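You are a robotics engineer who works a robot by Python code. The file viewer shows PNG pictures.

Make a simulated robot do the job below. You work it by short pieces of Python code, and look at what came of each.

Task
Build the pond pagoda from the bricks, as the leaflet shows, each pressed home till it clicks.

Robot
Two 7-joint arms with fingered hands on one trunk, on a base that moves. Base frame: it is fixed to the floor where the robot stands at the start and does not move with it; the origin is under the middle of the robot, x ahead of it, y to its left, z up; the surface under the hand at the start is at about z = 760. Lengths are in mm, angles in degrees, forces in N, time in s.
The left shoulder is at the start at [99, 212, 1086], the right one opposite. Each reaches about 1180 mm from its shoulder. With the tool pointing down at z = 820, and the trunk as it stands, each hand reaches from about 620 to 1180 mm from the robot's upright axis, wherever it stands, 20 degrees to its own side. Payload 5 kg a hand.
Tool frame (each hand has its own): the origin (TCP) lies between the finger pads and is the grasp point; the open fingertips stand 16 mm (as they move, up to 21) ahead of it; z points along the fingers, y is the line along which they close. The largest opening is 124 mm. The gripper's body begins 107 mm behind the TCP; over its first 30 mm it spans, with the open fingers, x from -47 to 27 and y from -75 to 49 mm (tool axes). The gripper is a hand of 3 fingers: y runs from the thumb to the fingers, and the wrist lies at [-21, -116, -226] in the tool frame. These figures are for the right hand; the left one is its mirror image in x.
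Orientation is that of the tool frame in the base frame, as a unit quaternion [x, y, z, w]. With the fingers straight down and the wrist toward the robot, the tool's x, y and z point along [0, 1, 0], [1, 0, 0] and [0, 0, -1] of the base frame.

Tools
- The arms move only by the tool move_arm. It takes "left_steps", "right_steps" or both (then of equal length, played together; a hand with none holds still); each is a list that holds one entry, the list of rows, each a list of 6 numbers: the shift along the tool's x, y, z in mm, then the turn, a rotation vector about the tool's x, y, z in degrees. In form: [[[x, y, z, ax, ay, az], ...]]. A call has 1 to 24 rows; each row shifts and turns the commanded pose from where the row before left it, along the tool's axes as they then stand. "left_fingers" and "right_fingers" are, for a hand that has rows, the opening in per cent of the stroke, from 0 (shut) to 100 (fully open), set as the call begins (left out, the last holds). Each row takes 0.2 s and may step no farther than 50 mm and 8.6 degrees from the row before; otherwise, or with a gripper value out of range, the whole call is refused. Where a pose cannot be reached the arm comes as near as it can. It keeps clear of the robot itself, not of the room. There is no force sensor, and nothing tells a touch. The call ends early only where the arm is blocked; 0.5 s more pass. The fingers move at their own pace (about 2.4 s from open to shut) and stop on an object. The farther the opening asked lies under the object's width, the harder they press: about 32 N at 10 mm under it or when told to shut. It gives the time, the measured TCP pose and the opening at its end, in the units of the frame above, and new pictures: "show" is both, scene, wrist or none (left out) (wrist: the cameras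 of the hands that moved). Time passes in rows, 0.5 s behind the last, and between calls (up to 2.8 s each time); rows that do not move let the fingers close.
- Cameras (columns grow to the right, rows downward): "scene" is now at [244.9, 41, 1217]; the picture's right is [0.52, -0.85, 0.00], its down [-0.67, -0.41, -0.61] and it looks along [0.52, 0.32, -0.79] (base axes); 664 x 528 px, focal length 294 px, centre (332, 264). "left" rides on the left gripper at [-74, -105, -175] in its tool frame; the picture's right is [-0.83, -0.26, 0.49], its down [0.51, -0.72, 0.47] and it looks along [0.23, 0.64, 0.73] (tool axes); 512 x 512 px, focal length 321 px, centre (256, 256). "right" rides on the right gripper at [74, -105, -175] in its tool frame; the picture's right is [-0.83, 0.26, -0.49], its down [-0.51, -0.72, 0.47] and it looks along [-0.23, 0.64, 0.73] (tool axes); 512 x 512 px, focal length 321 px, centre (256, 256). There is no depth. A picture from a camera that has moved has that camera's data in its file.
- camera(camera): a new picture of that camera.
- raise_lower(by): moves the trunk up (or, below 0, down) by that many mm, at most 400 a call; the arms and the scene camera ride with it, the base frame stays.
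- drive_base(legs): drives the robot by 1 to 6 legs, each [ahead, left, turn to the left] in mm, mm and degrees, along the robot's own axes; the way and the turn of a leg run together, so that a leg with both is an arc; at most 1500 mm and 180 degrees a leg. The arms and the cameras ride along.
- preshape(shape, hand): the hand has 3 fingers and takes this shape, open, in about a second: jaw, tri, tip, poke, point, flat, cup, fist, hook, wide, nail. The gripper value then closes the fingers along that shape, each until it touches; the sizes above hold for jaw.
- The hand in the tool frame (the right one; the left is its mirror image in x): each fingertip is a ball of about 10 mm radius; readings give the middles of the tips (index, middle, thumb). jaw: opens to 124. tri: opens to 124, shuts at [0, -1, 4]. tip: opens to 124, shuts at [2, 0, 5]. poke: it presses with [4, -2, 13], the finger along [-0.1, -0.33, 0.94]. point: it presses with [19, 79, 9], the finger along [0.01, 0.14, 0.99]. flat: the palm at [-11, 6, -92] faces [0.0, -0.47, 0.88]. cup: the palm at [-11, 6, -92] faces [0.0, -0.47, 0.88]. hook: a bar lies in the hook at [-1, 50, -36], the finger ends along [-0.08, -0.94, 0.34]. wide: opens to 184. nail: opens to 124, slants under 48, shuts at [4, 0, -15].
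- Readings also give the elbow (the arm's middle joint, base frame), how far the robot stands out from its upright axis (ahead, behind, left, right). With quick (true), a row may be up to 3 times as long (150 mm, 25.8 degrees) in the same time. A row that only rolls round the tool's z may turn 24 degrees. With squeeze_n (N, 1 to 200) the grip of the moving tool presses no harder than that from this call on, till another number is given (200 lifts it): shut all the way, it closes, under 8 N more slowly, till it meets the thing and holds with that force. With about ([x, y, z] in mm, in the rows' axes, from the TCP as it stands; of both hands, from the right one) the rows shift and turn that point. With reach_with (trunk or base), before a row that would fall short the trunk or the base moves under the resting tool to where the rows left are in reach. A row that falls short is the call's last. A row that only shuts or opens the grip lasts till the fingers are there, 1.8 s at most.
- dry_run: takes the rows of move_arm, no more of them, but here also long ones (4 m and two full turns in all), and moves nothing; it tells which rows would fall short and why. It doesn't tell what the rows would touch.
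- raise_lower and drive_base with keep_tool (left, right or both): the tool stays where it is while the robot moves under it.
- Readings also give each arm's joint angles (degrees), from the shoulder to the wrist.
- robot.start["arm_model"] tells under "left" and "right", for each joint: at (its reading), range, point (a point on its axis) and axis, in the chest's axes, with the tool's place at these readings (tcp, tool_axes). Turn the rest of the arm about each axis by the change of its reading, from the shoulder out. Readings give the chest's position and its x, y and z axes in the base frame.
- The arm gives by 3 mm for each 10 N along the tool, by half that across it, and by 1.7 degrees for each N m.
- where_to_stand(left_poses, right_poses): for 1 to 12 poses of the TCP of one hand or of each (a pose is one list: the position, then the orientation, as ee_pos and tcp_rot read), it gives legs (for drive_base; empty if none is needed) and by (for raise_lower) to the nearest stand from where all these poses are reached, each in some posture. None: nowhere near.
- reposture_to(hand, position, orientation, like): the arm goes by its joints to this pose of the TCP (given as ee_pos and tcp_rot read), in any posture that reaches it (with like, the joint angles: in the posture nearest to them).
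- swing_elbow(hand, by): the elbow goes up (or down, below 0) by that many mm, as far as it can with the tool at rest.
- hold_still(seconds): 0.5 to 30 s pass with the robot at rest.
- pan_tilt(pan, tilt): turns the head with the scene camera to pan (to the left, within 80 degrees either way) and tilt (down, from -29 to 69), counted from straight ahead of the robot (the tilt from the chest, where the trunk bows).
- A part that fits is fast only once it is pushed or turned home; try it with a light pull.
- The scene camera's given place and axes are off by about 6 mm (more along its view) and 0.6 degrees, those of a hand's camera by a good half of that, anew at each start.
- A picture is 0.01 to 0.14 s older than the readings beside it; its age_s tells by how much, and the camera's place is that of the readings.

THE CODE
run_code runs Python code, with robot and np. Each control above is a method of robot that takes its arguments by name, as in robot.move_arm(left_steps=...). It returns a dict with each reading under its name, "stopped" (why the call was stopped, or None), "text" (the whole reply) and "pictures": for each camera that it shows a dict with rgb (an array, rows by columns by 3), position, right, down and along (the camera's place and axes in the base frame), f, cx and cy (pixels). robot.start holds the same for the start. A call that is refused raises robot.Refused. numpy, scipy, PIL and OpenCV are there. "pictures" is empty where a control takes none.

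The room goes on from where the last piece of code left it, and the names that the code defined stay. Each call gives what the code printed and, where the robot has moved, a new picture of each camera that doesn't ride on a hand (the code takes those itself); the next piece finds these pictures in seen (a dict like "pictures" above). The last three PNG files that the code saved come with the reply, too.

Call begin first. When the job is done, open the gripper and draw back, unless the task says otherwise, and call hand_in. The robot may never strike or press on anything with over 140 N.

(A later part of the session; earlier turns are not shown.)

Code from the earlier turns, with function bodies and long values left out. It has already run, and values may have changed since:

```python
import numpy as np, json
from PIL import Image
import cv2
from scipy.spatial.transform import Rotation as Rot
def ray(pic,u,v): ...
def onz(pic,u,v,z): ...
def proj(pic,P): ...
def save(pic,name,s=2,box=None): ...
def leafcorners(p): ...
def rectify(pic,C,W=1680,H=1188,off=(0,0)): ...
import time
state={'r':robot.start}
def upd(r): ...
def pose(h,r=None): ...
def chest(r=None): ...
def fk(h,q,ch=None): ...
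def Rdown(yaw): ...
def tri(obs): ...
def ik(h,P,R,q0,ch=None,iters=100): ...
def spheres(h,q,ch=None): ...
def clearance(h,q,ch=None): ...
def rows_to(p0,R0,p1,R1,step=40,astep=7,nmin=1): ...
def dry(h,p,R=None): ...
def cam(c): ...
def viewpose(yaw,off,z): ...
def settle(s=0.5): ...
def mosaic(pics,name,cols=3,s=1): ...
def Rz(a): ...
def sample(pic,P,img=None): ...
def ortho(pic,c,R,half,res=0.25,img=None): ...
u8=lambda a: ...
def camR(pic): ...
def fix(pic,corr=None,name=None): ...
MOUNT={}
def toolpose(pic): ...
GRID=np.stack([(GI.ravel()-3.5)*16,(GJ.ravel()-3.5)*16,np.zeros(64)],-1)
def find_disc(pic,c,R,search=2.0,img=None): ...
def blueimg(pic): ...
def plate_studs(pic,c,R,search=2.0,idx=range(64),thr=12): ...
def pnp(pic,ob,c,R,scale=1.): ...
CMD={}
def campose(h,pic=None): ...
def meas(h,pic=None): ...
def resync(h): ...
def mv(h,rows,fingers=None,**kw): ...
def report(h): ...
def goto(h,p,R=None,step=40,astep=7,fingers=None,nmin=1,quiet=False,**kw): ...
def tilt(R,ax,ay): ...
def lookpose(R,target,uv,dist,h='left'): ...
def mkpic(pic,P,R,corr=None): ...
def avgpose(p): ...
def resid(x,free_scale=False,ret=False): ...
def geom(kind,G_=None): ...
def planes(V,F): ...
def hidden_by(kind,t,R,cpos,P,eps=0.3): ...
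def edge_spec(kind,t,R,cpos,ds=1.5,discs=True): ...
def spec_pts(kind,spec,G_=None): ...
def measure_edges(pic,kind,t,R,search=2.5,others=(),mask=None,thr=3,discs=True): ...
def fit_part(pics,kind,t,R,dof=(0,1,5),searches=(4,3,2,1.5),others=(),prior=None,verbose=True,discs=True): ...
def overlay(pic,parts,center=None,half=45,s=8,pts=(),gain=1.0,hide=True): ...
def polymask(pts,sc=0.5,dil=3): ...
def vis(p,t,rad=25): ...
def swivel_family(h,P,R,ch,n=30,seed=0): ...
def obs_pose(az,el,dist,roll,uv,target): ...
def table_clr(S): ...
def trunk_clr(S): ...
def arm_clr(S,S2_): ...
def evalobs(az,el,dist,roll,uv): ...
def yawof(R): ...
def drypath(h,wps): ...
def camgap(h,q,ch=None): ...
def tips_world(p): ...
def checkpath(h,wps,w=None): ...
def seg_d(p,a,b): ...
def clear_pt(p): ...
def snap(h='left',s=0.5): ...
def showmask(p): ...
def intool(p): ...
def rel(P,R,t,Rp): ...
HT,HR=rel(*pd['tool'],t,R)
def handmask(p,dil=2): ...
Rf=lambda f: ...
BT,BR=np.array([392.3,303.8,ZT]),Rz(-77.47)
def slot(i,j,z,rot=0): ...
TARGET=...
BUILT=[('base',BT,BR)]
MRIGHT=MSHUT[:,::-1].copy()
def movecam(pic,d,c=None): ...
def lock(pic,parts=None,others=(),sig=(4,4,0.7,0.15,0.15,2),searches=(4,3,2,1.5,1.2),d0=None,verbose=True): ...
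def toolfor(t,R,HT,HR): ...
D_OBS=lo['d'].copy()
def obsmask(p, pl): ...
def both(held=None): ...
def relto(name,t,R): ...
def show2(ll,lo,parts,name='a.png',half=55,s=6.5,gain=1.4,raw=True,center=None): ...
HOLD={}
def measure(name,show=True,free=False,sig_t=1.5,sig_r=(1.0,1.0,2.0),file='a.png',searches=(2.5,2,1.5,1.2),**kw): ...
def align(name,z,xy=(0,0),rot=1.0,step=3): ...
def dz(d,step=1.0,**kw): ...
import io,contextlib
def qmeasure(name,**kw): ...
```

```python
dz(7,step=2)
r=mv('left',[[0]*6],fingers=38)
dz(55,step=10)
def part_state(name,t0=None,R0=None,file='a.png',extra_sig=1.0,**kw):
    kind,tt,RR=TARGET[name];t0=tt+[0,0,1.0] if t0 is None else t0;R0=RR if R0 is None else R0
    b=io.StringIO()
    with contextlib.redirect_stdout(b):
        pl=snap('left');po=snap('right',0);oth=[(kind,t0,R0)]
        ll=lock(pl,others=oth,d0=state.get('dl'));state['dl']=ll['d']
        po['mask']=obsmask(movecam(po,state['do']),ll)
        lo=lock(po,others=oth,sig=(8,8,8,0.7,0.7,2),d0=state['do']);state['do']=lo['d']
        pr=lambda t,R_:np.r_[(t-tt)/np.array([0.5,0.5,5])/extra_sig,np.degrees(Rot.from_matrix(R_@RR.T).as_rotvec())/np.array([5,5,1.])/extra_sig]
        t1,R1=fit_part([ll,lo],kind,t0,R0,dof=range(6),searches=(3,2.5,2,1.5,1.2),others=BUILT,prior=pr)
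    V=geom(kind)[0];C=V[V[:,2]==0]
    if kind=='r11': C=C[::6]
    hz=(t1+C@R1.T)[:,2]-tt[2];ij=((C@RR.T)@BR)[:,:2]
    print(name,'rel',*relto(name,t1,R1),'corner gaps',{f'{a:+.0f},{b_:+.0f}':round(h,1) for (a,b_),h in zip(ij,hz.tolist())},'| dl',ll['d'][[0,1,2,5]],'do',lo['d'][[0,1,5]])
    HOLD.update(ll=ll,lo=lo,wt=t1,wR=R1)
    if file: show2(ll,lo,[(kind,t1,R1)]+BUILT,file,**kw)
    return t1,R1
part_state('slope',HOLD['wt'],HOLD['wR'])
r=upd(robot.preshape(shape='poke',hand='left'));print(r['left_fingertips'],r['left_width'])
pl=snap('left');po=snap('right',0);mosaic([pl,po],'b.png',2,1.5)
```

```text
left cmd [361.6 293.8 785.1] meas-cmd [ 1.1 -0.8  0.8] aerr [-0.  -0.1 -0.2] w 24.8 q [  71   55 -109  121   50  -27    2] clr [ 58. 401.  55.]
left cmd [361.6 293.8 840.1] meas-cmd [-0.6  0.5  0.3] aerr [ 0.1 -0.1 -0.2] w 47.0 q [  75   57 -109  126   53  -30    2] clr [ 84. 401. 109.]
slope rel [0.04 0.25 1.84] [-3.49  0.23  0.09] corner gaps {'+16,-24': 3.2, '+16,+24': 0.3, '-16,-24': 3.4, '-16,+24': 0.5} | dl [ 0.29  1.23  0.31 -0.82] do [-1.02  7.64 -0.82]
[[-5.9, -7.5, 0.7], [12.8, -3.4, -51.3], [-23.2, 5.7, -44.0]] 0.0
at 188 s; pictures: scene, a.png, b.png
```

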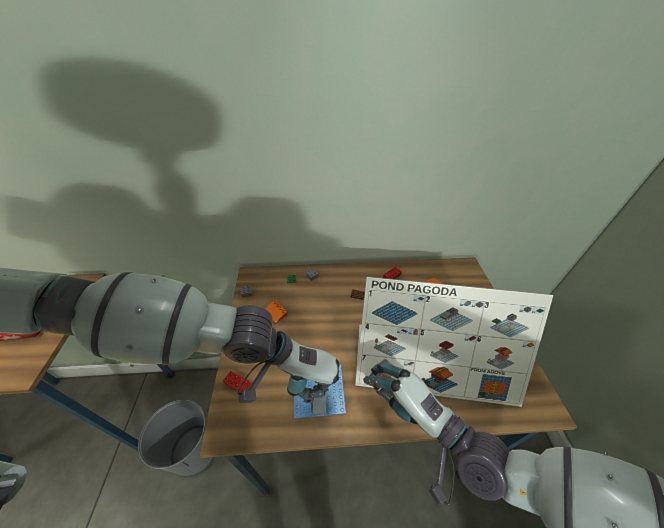

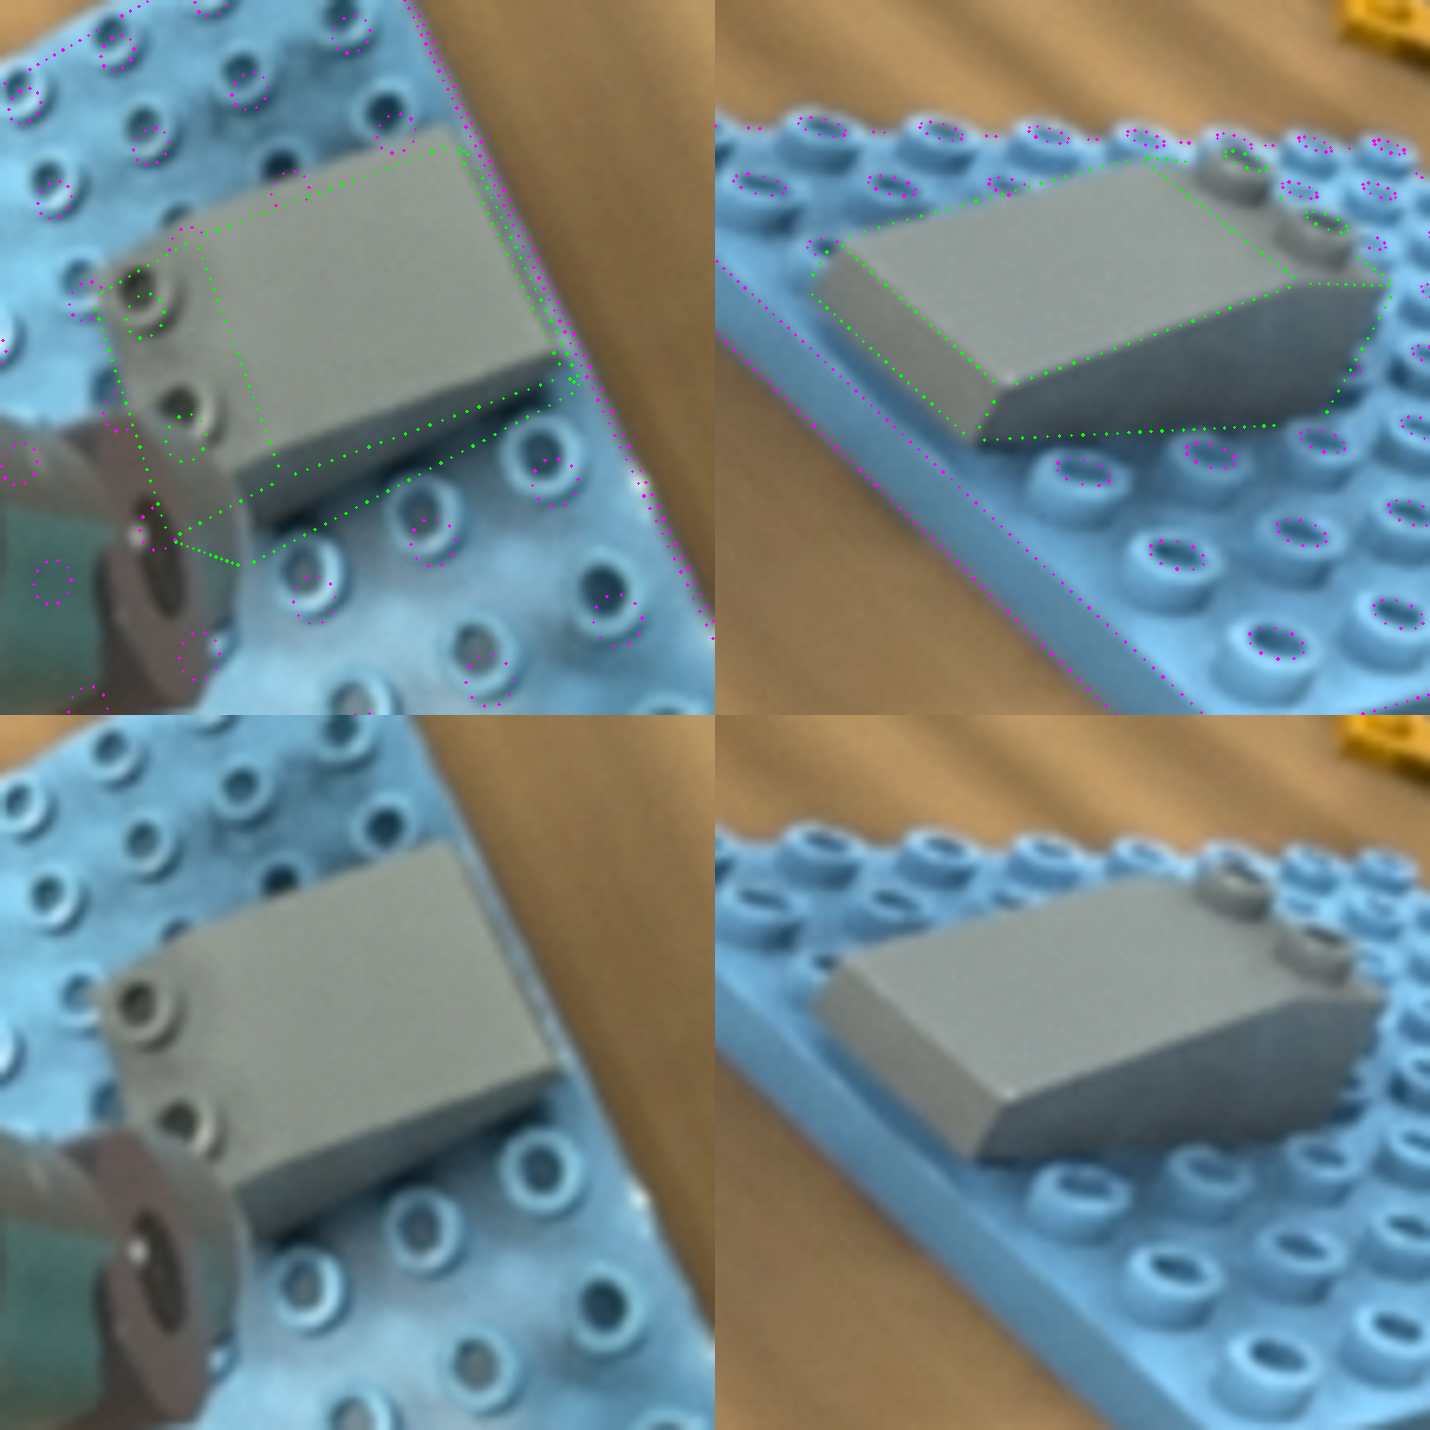

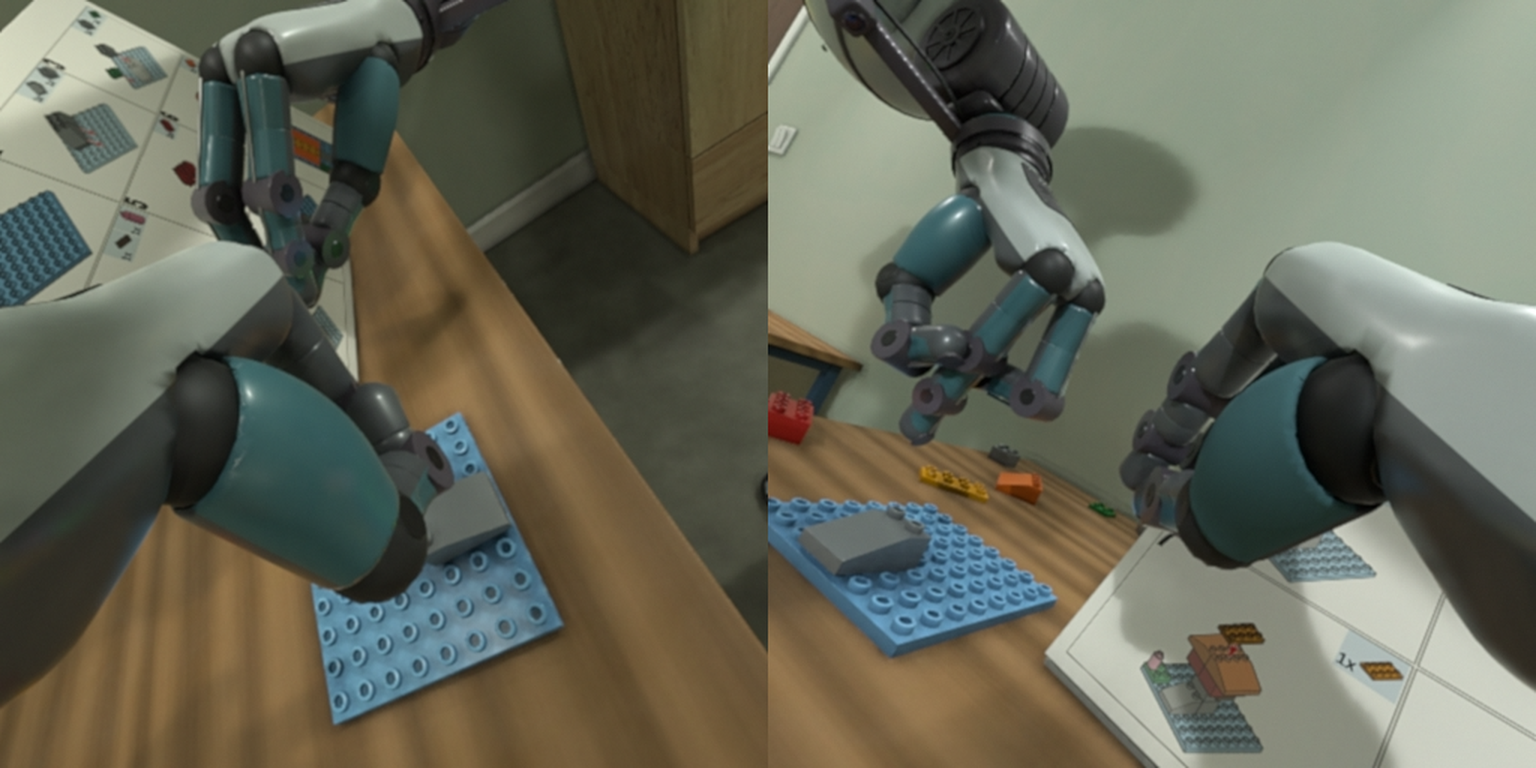

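```python
def quiet(fn,*a,**k):
    with contextlib.redirect_stdout(io.StringIO()): return fn(*a,**k)
def discscore(pic,parts,others=()):
    # mean contrast of the stud discs of the base at the assumed pose
    img=blueimg(pic);P=BT+GRID@BR.T+[0,0,9.75];cpos=pic['position'];keep=np.ones(64,bool)
    for k2,t2,R2_ in list(parts[1:])+list(others): keep&=~hidden_by(k2,t2,R2_,cpos,P,eps=-2)
    uv=proj(pic,P);keep&=(uv>8).all(1)&(uv<504).all(1);ii=np.clip(uv.astype(int),0,511);keep&=~pic['mask'][ii[:,1],ii[:,0]]
    return P[keep]
def coarse(pic,d0,others=(),rng_=5):
    q=movecam(pic,d0);P=discscore(q,BUILT,others)
    if len(P)<4: return d0
    img=blueimg(pic);a=np.linspace(0,2*np.pi,8,endpoint=False);c=np.stack([np.cos(a),np.sin(a),0*a],-1)
    best=(-1e9,None)
    for dy_ in (-1.5,0,1.5):
        g=np.arange(-rng_,rng_+.01,0.5);X,Y=np.meshgrid(g,g);O=np.stack([X.ravel(),Y.ravel(),0*X.ravel()],-1)
        PP=(BT+(P-BT)@Rz(-dy_).T)[None]-O[:,None]
        inn=sample(q,(PP[:,:,None]+c*1.4).reshape(len(O),-1,3),img).mean(1);out=sample(q,(PP[:,:,None]+c*3.8).reshape(len(O),-1,3),img).mean(1)
        sc=out-inn;k=sc.argmax()
        if sc[k]>best[0]: best=(sc[k],np.r_[O[k],0,0,0,dy_])
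    return np.array(d0)+best[1]
def both(held=None,oth=None,lmask=None):
    pl=snap('left');po=snap('right',0);oth=list(oth or [])
    if lmask is not None: pl['mask']=lmask
    def O(p):
        if held is None: return oth
        P,R=p['tool'];return oth+[(held[0],P+R@held[1],R@held[2])]
    d0=state['do']-D_OBS;d0[2:5]=0;d0[:2]+=state.get('dlo',np.zeros(2))
    l0=quiet(lock,pl,others=O(pl),d0=d0,searches=())  if False else None
    d0=coarse(pl,d0,O(pl))
    ll=lock(pl,others=O(pl),d0=d0,sig=(40,40,0.7,0.15,0.15,20),searches=(2.5,2,1.5,1.2));state['dl']=ll['d']
    d1=state['do'].copy()
    po['mask']=obsmask(movecam(po,d1),ll)
    d1=coarse(po,d1,O(ll),4)
    lo=lock(po,others=O(ll),sig=(60,60,8,0.7,0.7,20),d0=d1,searches=(2.5,2,1.5,1.2));state['do']=lo['d']
    lo['mask']=obsmask(lo,ll);state['dlo']=(ll['d']-(lo['d']-D_OBS))[:2]
    return ll,lo
MPOKE=polymask([(0,405),(130,378),(280,318),(345,325),(390,372),(470,510),(525,515),(560,575),(605,590),(600,650),(572,690),(572,745),(520,805),(440,795),(215,690),(0,945)])
def part_state(name,t0=None,R0=None,file='a.png',extra_sig=1.0,lmask=None,**kw):
    kind,tt,RR=TARGET[name];t0=tt+[0,0,1.0] if t0 is None else t0;R0=RR if R0 is None else R0
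    if lmask is None and state['r']['left_shape']=='poke': lmask=MPOKE
    ll,lo=quiet(both,None,[(kind,t0,R0)],lmask)
    pr=lambda t,R_:np.r_[(t-tt)/np.array([0.5,0.5,5])/extra_sig,np.degrees(Rot.from_matrix(R_@RR.T).as_rotvec())/np.array([5,5,1.])/extra_sig]
    t1,R1=quiet(fit_part,[ll,lo],kind,t0,R0,dof=range(6),searches=(3,2.5,2,1.5,1.2),others=BUILT,prior=pr)
    V=geom(kind)[0];C=V[V[:,2]==0]
    if kind=='r11': C=C[::6]
    hz=(t1+C@R1.T)[:,2]-tt[2];ij=((C@RR.T)@BR)[:,:2]
    print(name,'rel',*relto(name,t1,R1),'gaps',{f'{a:+.0f},{b_:+.0f}':round(h,1) for (a,b_),h in zip(ij,hz.tolist())},'| dl',ll['d'][[0,1,2,5]],'do',lo['d'][[0,1,5]])
    HOLD.update(ll=ll,lo=lo,wt=t1,wR=R1)
    if file: show2(ll,lo,[(kind,t1,R1)]+BUILT,file,**kw)
    return t1,R1
def to_plate(pt_tool,X,step=8):
    # move so that a point of the tool comes to X (nominal plate frame), by the last locked picture
    Pl,Rl=HOLD['ll']['tool'];Pc,Rc_=HOLD['ll']['cmd'];Q=Rc_@Rl.T
    return goto('left',Pc+Q@(np.array(X)-(Pl+Rl@pt_tool)),Rc_,step=step)
part_state('slope',HOLD['wt'],HOLD['wR'],file=None)
tip=HOLD['ll']['tips'][0];print(tip)
k,t,R=TARGET['slope'];X=t+R@np.array([0,-14,22.9+5])
to_plate(tip,X)
part_state('slope',HOLD['wt'],HOLD['wR']);P,R_=HOLD['ll']['tool'];print(R.T@(P+R_@HOLD['ll']['tips'][0]-t))
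```

```text
Traceback (most recent call last):
  File "code50", line 42, in part_state
    ll,lo=quiet(both,None,[(kind,t0,R0)],lmask)
          ~~~~~^^^^^^^^^^^^^^^^^^^^^^^^^^^^^^^^
  File "code50", line 3, in quiet
    with contextlib.redirect_stdout(io.StringIO()): return fn(*a,**k)
                                                           ~~^^^^^^^^
  File "code50", line 30, in both
    d0=coarse(pl,d0,O(pl))
  File "code50", line 21, in coarse
    return np.array(d0)+best[1]
           ~~~~~~~~~~~~^~~~~~~~
ValueError: operands could not be broadcast together with shapes (6,) (7,)
at 189 s; pictures: scene
```

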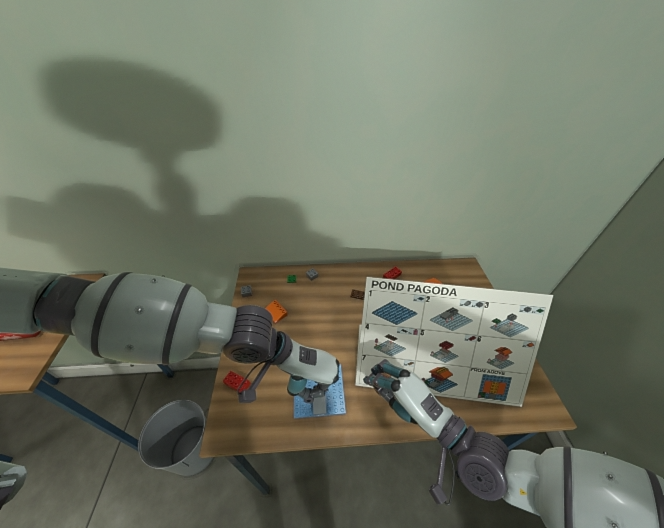

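```python
def coarse(pic,d0,others=(),rng_=5):
    q=movecam(pic,d0);P=discscore(q,BUILT,others)
    if len(P)<4: return d0
    img=blueimg(pic);a=np.linspace(0,2*np.pi,8,endpoint=False);c=np.stack([np.cos(a),np.sin(a),0*a],-1)
    best=(-1e9,None)
    for dy_ in (-1.5,0,1.5):
        g=np.arange(-rng_,rng_+.01,0.5);X,Y=np.meshgrid(g,g);O=np.stack([X.ravel(),Y.ravel(),0*X.ravel()],-1)
        PP=(BT+(P-BT)@Rz(-dy_).T)[None]-O[:,None]
        inn=sample(q,(PP[:,:,None]+c*1.4).reshape(len(O),-1,3),img).mean(1);out=sample(q,(PP[:,:,None]+c*3.8).reshape(len(O),-1,3),img).mean(1)
        sc=out-inn;k=sc.argmax()
        if sc[k]>best[0]: best=(sc[k],np.r_[O[k],0,0,dy_])
    return np.array(d0)+best[1]
part_state('slope',HOLD['wt'],HOLD['wR'],file=None)
tip=HOLD['ll']['tips'][0];print(tip)
k,t,R=TARGET['slope'];X=t+R@np.array([0,-14,22.9+5])
to_plate(tip,X)
part_state('slope',HOLD['wt'],HOLD['wR']);P,R_=HOLD['ll']['tool'];print(R.T@(P+R_@HOLD['ll']['tips'][0]-t))
```

```text
slope rel [-0.15  0.25  1.8 ] [-3.39  0.48 -0.02] gaps {'+16,-24': 3.1, '+16,+24': 0.3, '-16,-24': 3.3, '-16,+24': 0.5} | dl [-0.85  4.32 -0.15 -0.88] do [-1.27  7.46 -0.83]
[-5.9 -7.5  0.7]
left cmd [347.9 280.9 796.5] meas-cmd [-0.   1.5  0.6] aerr [ 0.1 -0.2 -0.1] w 0.0 q [  69   55 -107  123   46  -29    5] clr [ 70. 414.  65.]
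slope rel [-0.11 -0.01  1.74] [-3.01  0.65 -0.09] gaps {'+16,-24': 2.8, '+16,+24': 0.3, '-16,-24': 3.2, '-16,+24': 0.7} | dl [-0.65  3.56  0.33 -0.88] do [-1.13  7.57 -0.82]
[  0.1  -14.27  28.02]
at 191 s; pictures: scene, a.png
```

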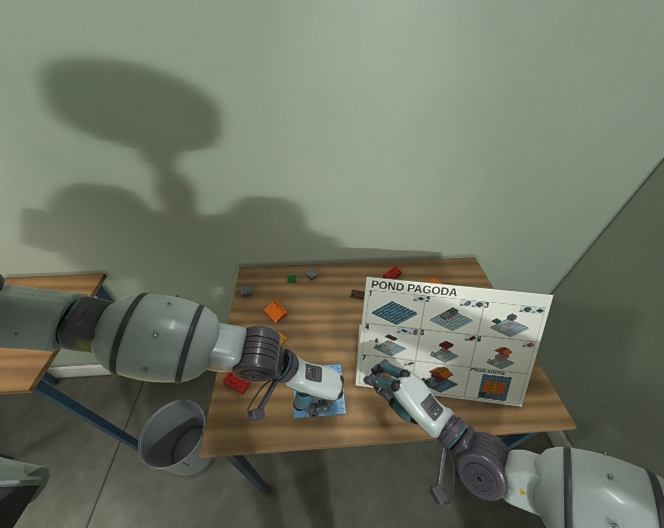

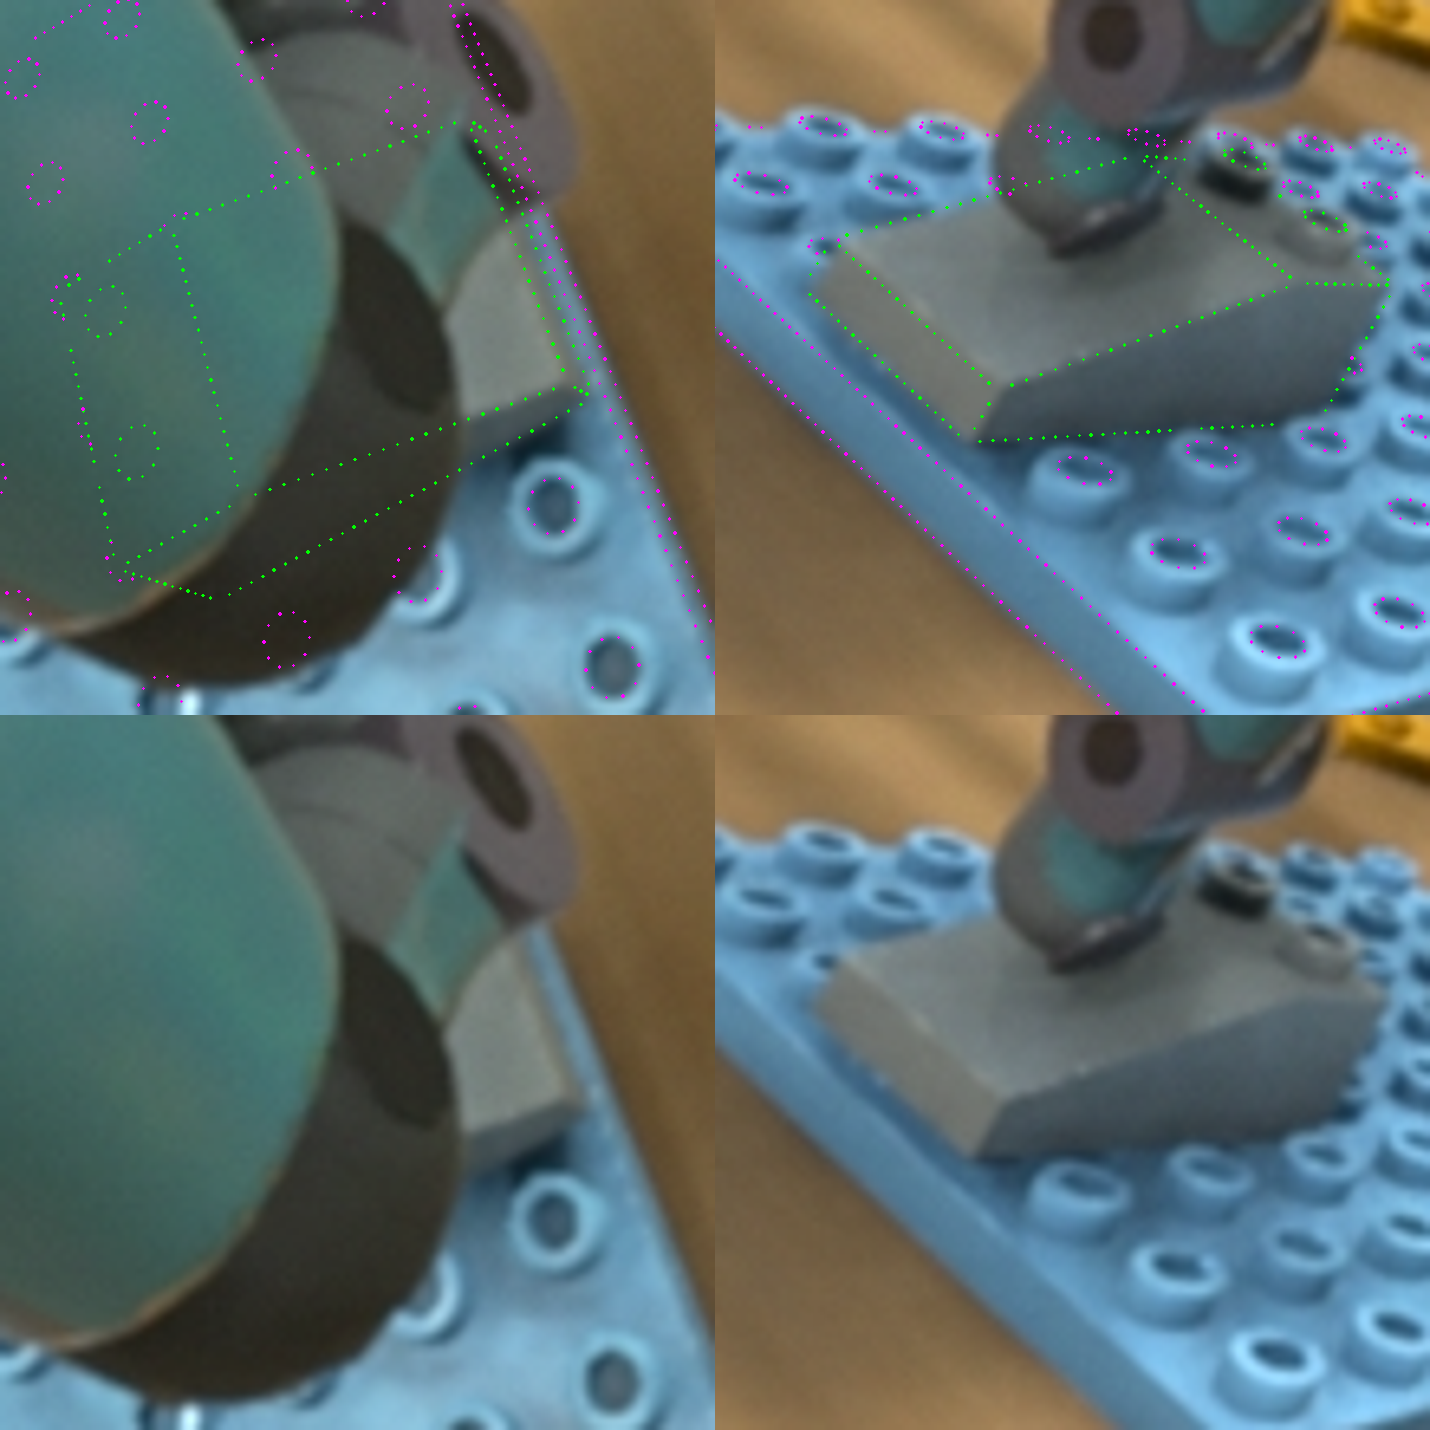

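```python
def give(): 
    return 0.5*(HOLD['ll']['nom']['position'][2]-(HOLD['ll']['cmd'][0]+HOLD['ll']['cmd'][1]@MOUNT['left'][0])[2])+0.5*(state['r']['left_ee_pos'][2]-CMD['left'][0][2])
z0=CMD['left'][0][2]
for k in range(7):
    dz(-3,step=1.5,quiet=True);t1,R1=part_state('slope',HOLD['wt'],HOLD['wR']);g_=give()
    print('   down',z0-CMD['left'][0][2],'give',round(g_,1),'tip',HOLD['ll']['tips'][0])
    if g_>8.5 or relto('slope',t1,R1)[0][2]<0.45: break
```

```text
slope rel [-0.06  0.09  1.8 ] [-2.98  0.79 -0.13] gaps {'+16,-24': 2.8, '+16,+24': 0.3, '-16,-24': 3.3, '-16,+24': 0.8} | dl [-0.94  4.22  0.46 -0.88] do [-1.27  7.47 -0.82]
   down 3.0 give -0.7 tip [-5.9 -7.5  0.7]
slope rel [0.11 0.17 1.66] [-2.87  0.4  -0.28] gaps {'+16,-24': 2.7, '+16,+24': 0.4, '-16,-24': 3.0, '-16,+24': 0.6} | dl [-1.26  3.78  1.17 -0.83] do [-1.44  7.85 -0.82]
   down 6.0 give 1.9 tip [-5.8 -6.6  0.6]
slope rel [-0.03  0.26  0.94] [-0.34  3.91  0.21] gaps {'+16,-24': 0.0, '+16,+24': -0.3, '-16,-24': 2.2, '-16,+24': 1.9} | dl [-2.75  4.74  1.96 -0.94] do [-2.95  9.05 -0.85]
   down 9.0 give 4.1 tip [-5.3 -2.7  2.6]
slope rel [0.03 0.02 0.86] [ 2.97 -1.25  0.06] gaps {'+16,-24': -0.0, '+16,+24': 2.5, '-16,-24': -0.7, '-16,+24': 1.8} | dl [-10.53   7.37   2.12  -0.51] do [-3.96 -0.4  -0.84]
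   down 12.0 give 3.0 tip [-2.7 13.3  7.6]
slope rel [0.   0.02 2.52] [5.26 0.91 0.21] gaps {'+16,-24': 0.1, '+16,+24': 4.5, '-16,-24': 0.6, '-16,+24': 5.0} | dl [-12.19  11.8    1.95  -0.29] do [-7.26  1.92 -0.33]
   down 15.0 give 2.4 tip [-4.6 -2.3  3.6]
slope rel [-0.07 -0.06  3.23] [ 4.76 -3.86 -0.14] gaps {'+16,-24': 2.3, '+16,+24': 6.3, '-16,-24': 0.2, '-16,+24': 4.1} | dl [-11.53   9.29   2.57  -0.21] do [-10.95  -1.81  -0.56]
   down 18.0 give 4.8 tip [-4.4 -2.6  2.4]
slope rel [-0.28 -0.23  3.7 ] [ 0.85 -0.78 -0.3 ] gaps {'+16,-24': 3.6, '+16,+24': 4.3, '-16,-24': 3.1, '-16,+24': 3.8} | dl [-8.76  8.69  0.91 -0.35] do [-10.89  -2.03  -0.59]
   down 21.0 give 8.6 tip [-5.1 -2.6  2.9]
at 201 s; pictures: scene, a.png
```

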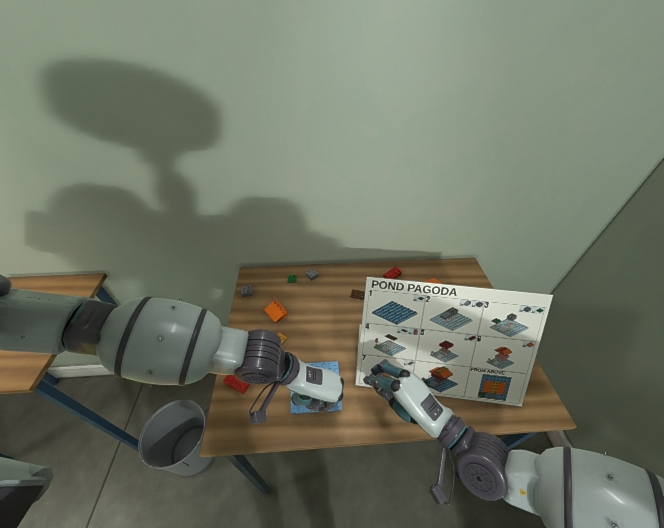

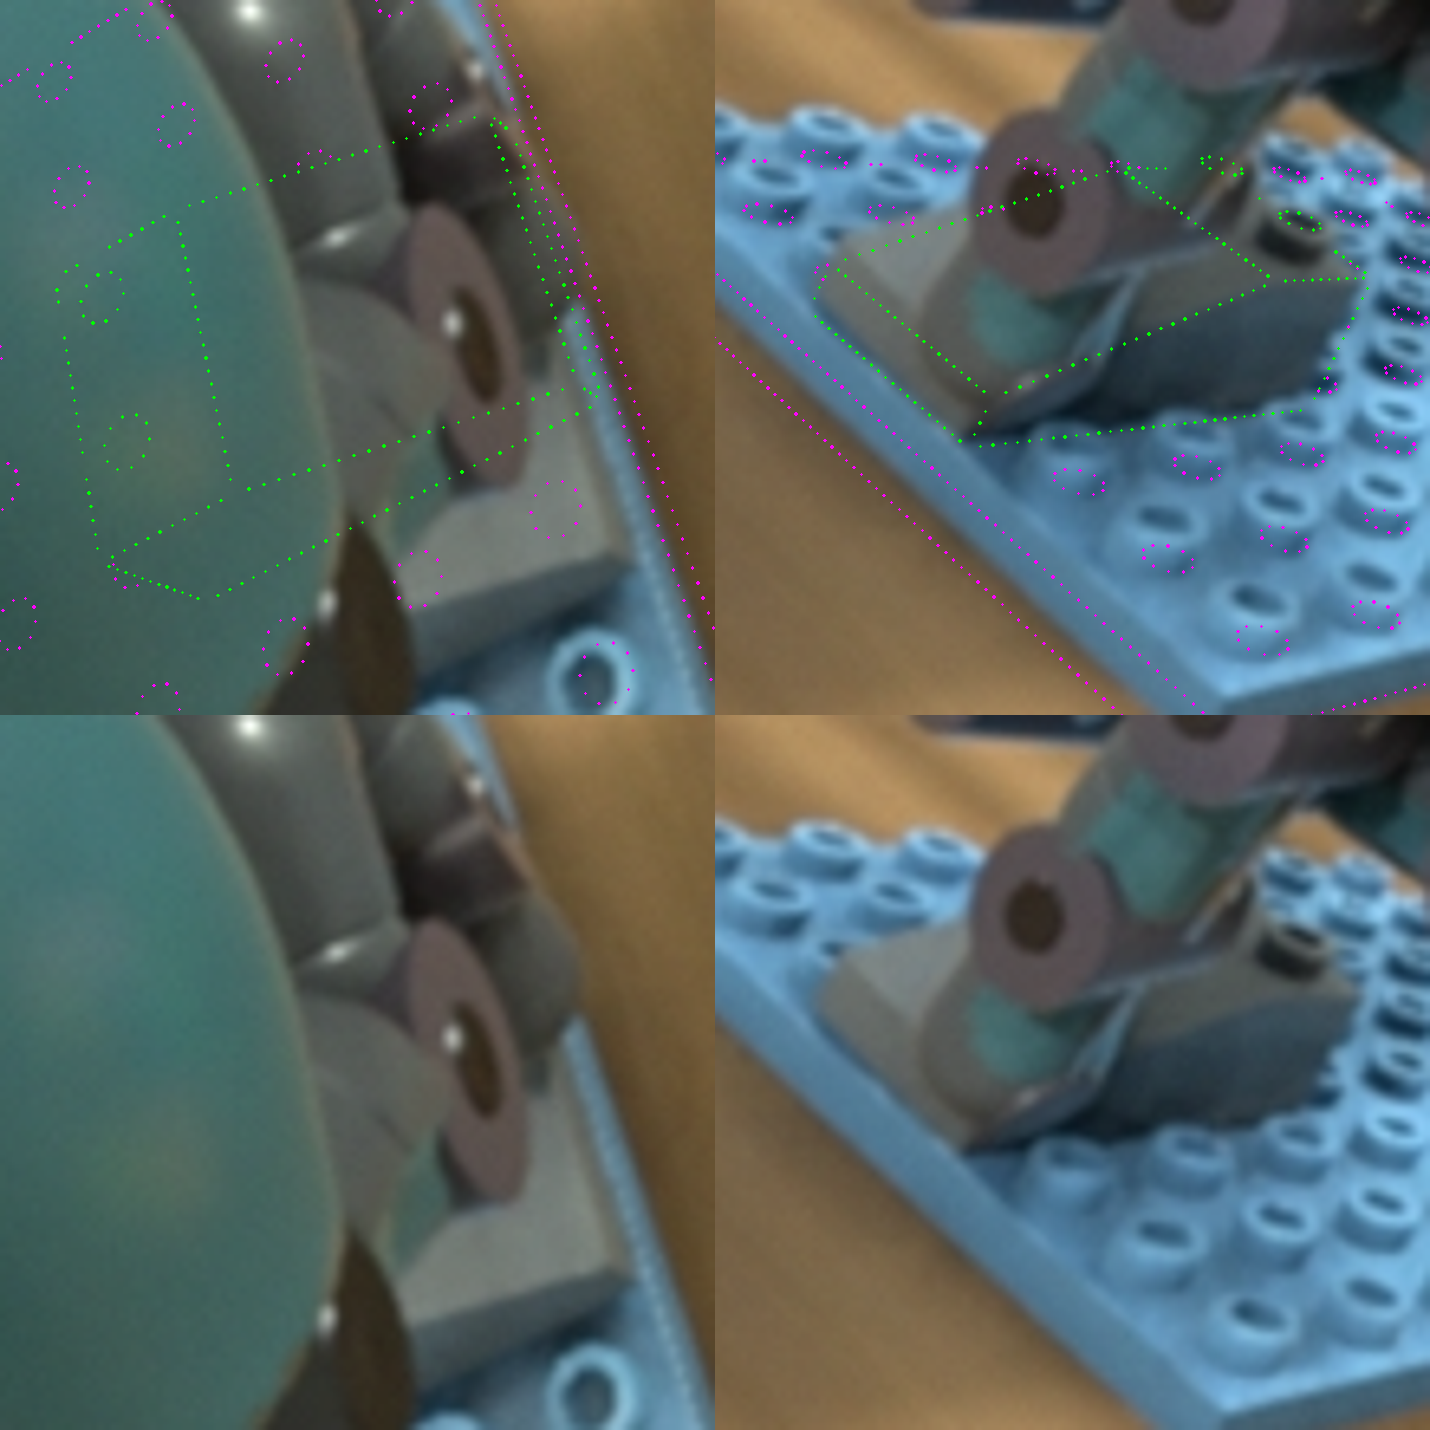

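```python
dz(12,step=3);dz(50,step=10)
r=upd(robot.preshape(shape='tri',hand='left'));r=mv('left',[[0]*6],fingers=38)
goto('left',[425,335,845],Rdown(-77.5),step=20)
pl=snap('left');po=snap('right',0);mosaic([pl,po],'b.png',2,1.5)
Image.fromarray(u8(ortho(pl,BT+[0,0,9.8],BR,100,0.25))).save('a.png')
```

```text
left cmd [347.9 280.9 787.5] meas-cmd [0.8 0.4 0.4] aerr [-0.  -0.1 -0.2] w 0.0 q [  69   54 -108  122   45  -29    6] clr [ 64. 412.  55.]
left cmd [347.9 280.9 837.5] meas-cmd [ 1.2 -0.9 -0.5] aerr [ 0.1 -0.2 -0.1] w 0.0 q [  72   56 -107  127   49  -32    5] clr [ 89. 412. 105.]
left cmd [425. 335. 845.] meas-cmd [ 0.3 -1.1 -0.8] aerr [-0.1 -0.4 -0.3] w 47.2 q [  84   57 -114  118   73  -27  -16] clr [ 63. 346. 111.]
at 209 s; pictures: scene, b.png, a.png
```

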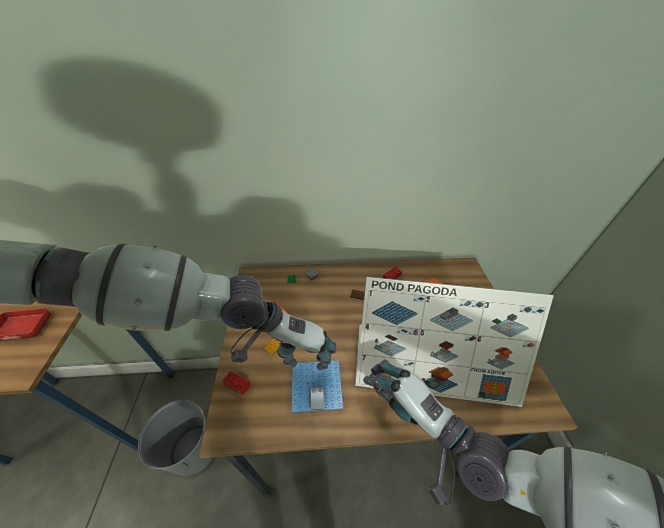

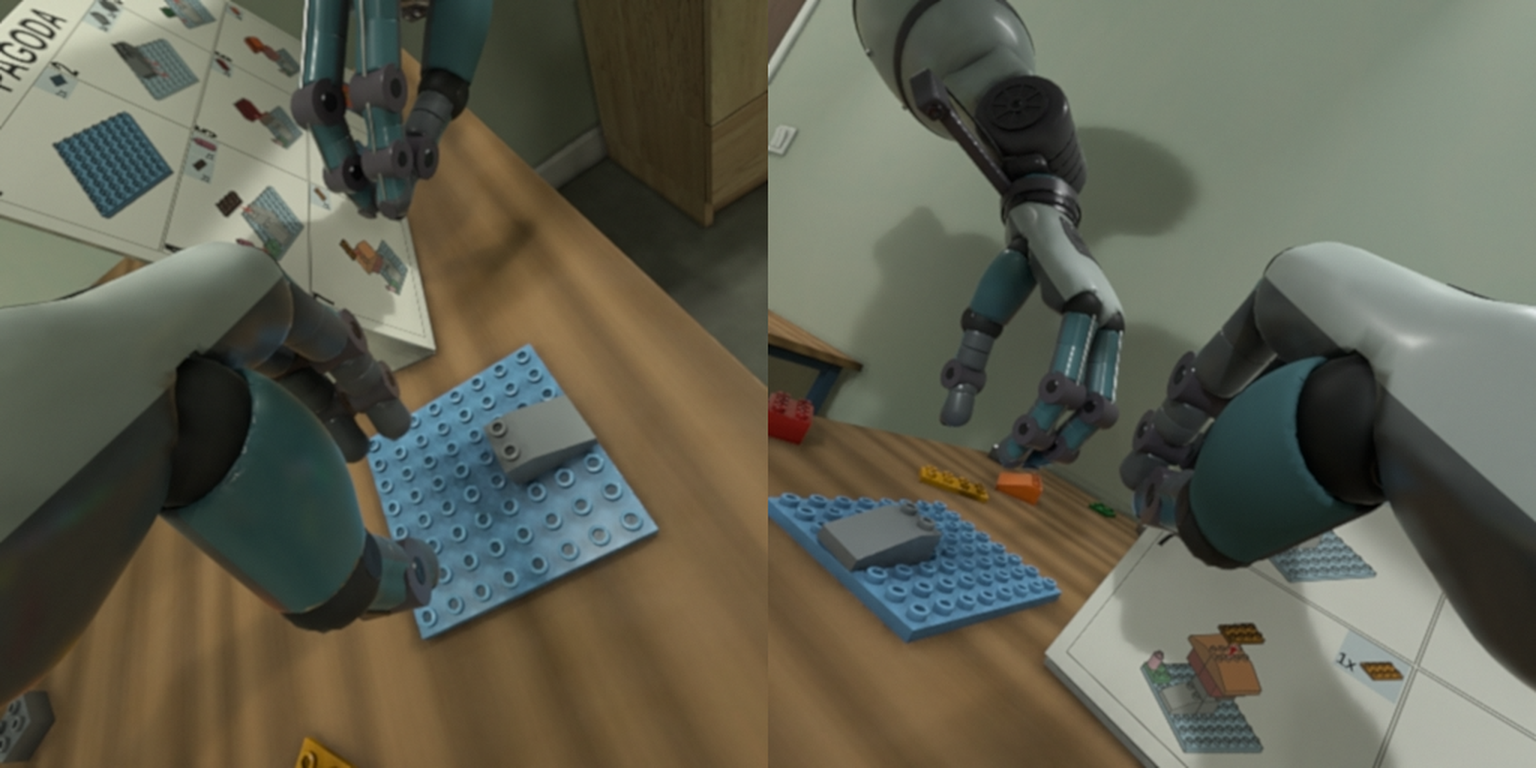

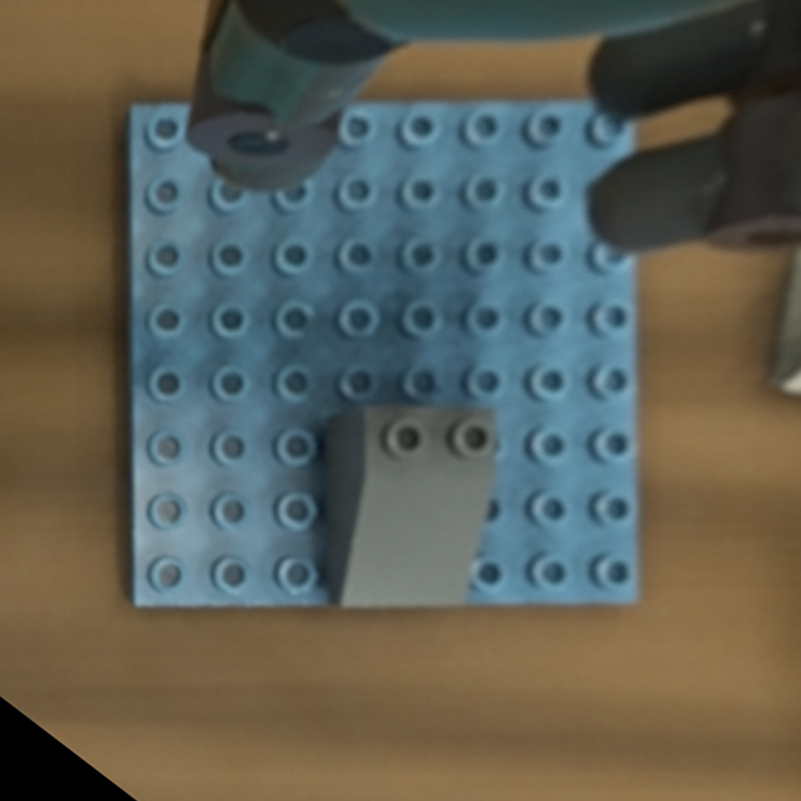

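```python
def bluemask(pic):
    f=pic['rgb'].astype(np.float32);return (f[...,2]>f[...,0]*1.22+4)&(f[...,2]>f[...,1]*1.06)
def outline(pic,d0,rng_=14,yr=4):
    bm=bluemask(pic)&~pic['mask'];V=geom('base')[0];V=np.vstack([V,[[a,b,9.8] for a in(-60,60) for b in(-60,60)]])@BR.T
    def hull(d,sc=1.):
        m=np.zeros((512,512),np.uint8);uv=proj(movecam(pic,d),BT+V*[sc,sc,1])
        cv2.fillConvexPoly(m,cv2.convexHull(np.round((uv-0.5)*8).astype(np.int32)),1,shift=3);return m>0
    f=pic['rgb'].astype(np.float32);wood=(f[...,0]>f[...,2]*1.45)&(f[...,0]<f[...,1]*1.45)&(f[...,0]>f[...,1]*1.12)&(f[...,2]>f[...,0]*0.33)
    W=bm*1.0-0.5*(wood&~pic['mask']);d=np.array(d0,float);best=W[hull(d)].sum()
    for st in (4,2,1,0.5):
        for it in range(12):
            c=[d+np.r_[a*st,b*st,0,0,0,y*st*0.6] for a in(-1,0,1) for b in(-1,0,1) for y in(-1,0,1)];sc=[W[hull(x)].sum() for x in c];k=int(np.argmax(sc))
            if sc[k]<=best: break
            best=sc[k];d=c[k]
    return d
def both(held=None,oth=None,lmask=None):
    pl=snap('left');po=snap('right',0);oth=list(oth or [])
    if lmask is not None: pl['mask']=lmask
    def O(p):
        if held is None: return oth
        P,R=p['tool'];return oth+[(held[0],P+R@held[1],R@held[2])]
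    po['mask']=MRIGHT;d1=outline(po,state['do'])
    d0=d1-D_OBS;d0[2:5]=0;plm=movetool(pl,d0)
    po['mask']=obsmask(movecam(po,d1),plm)
    d1=coarse(po,d1,O(plm),3)
    lo=lock(po,others=O(plm),sig=(99,99,8,0.7,0.7,20),d0=d1,searches=(2.5,2,1.5,1.2));state['do']=lo['d']
    d0=lo['d']-D_OBS;d0[2:5]=0;d0=coarse(pl,d0,O(plm),4)
    ll=lock(pl,others=O(movetool(pl,d0)),d0=d0,sig=(99,99,0.7,0.15,0.15,20),searches=(2.5,2,1.5,1.2));state['dl']=ll['d']
    lo['mask']=obsmask(lo,ll)
    return ll,lo
def movetool(pic,d):
    o=movecam(pic,d);Q=Rot.from_rotvec(np.radians(d[3:])).as_matrix();P_,R_=pic['tool'];o['tool']=(BT+Q@(P_-BT)+d[:3],Q@R_);return o
t0=time.time();part_state('slope');print(time.time()-t0)
```

```text
slope rel [-0.04  0.09  0.93] [-0.21  3.88  0.21] gaps {'+16,-24': -0.1, '+16,+24': -0.2, '-16,-24': 2.1, '-16,+24': 1.9} | dl [-11.76  -4.74   0.02  -0.4 ] do [-12.49  -0.28  -0.42]
7.360145568847656
at 210 s; pictures: scene, a.png
```

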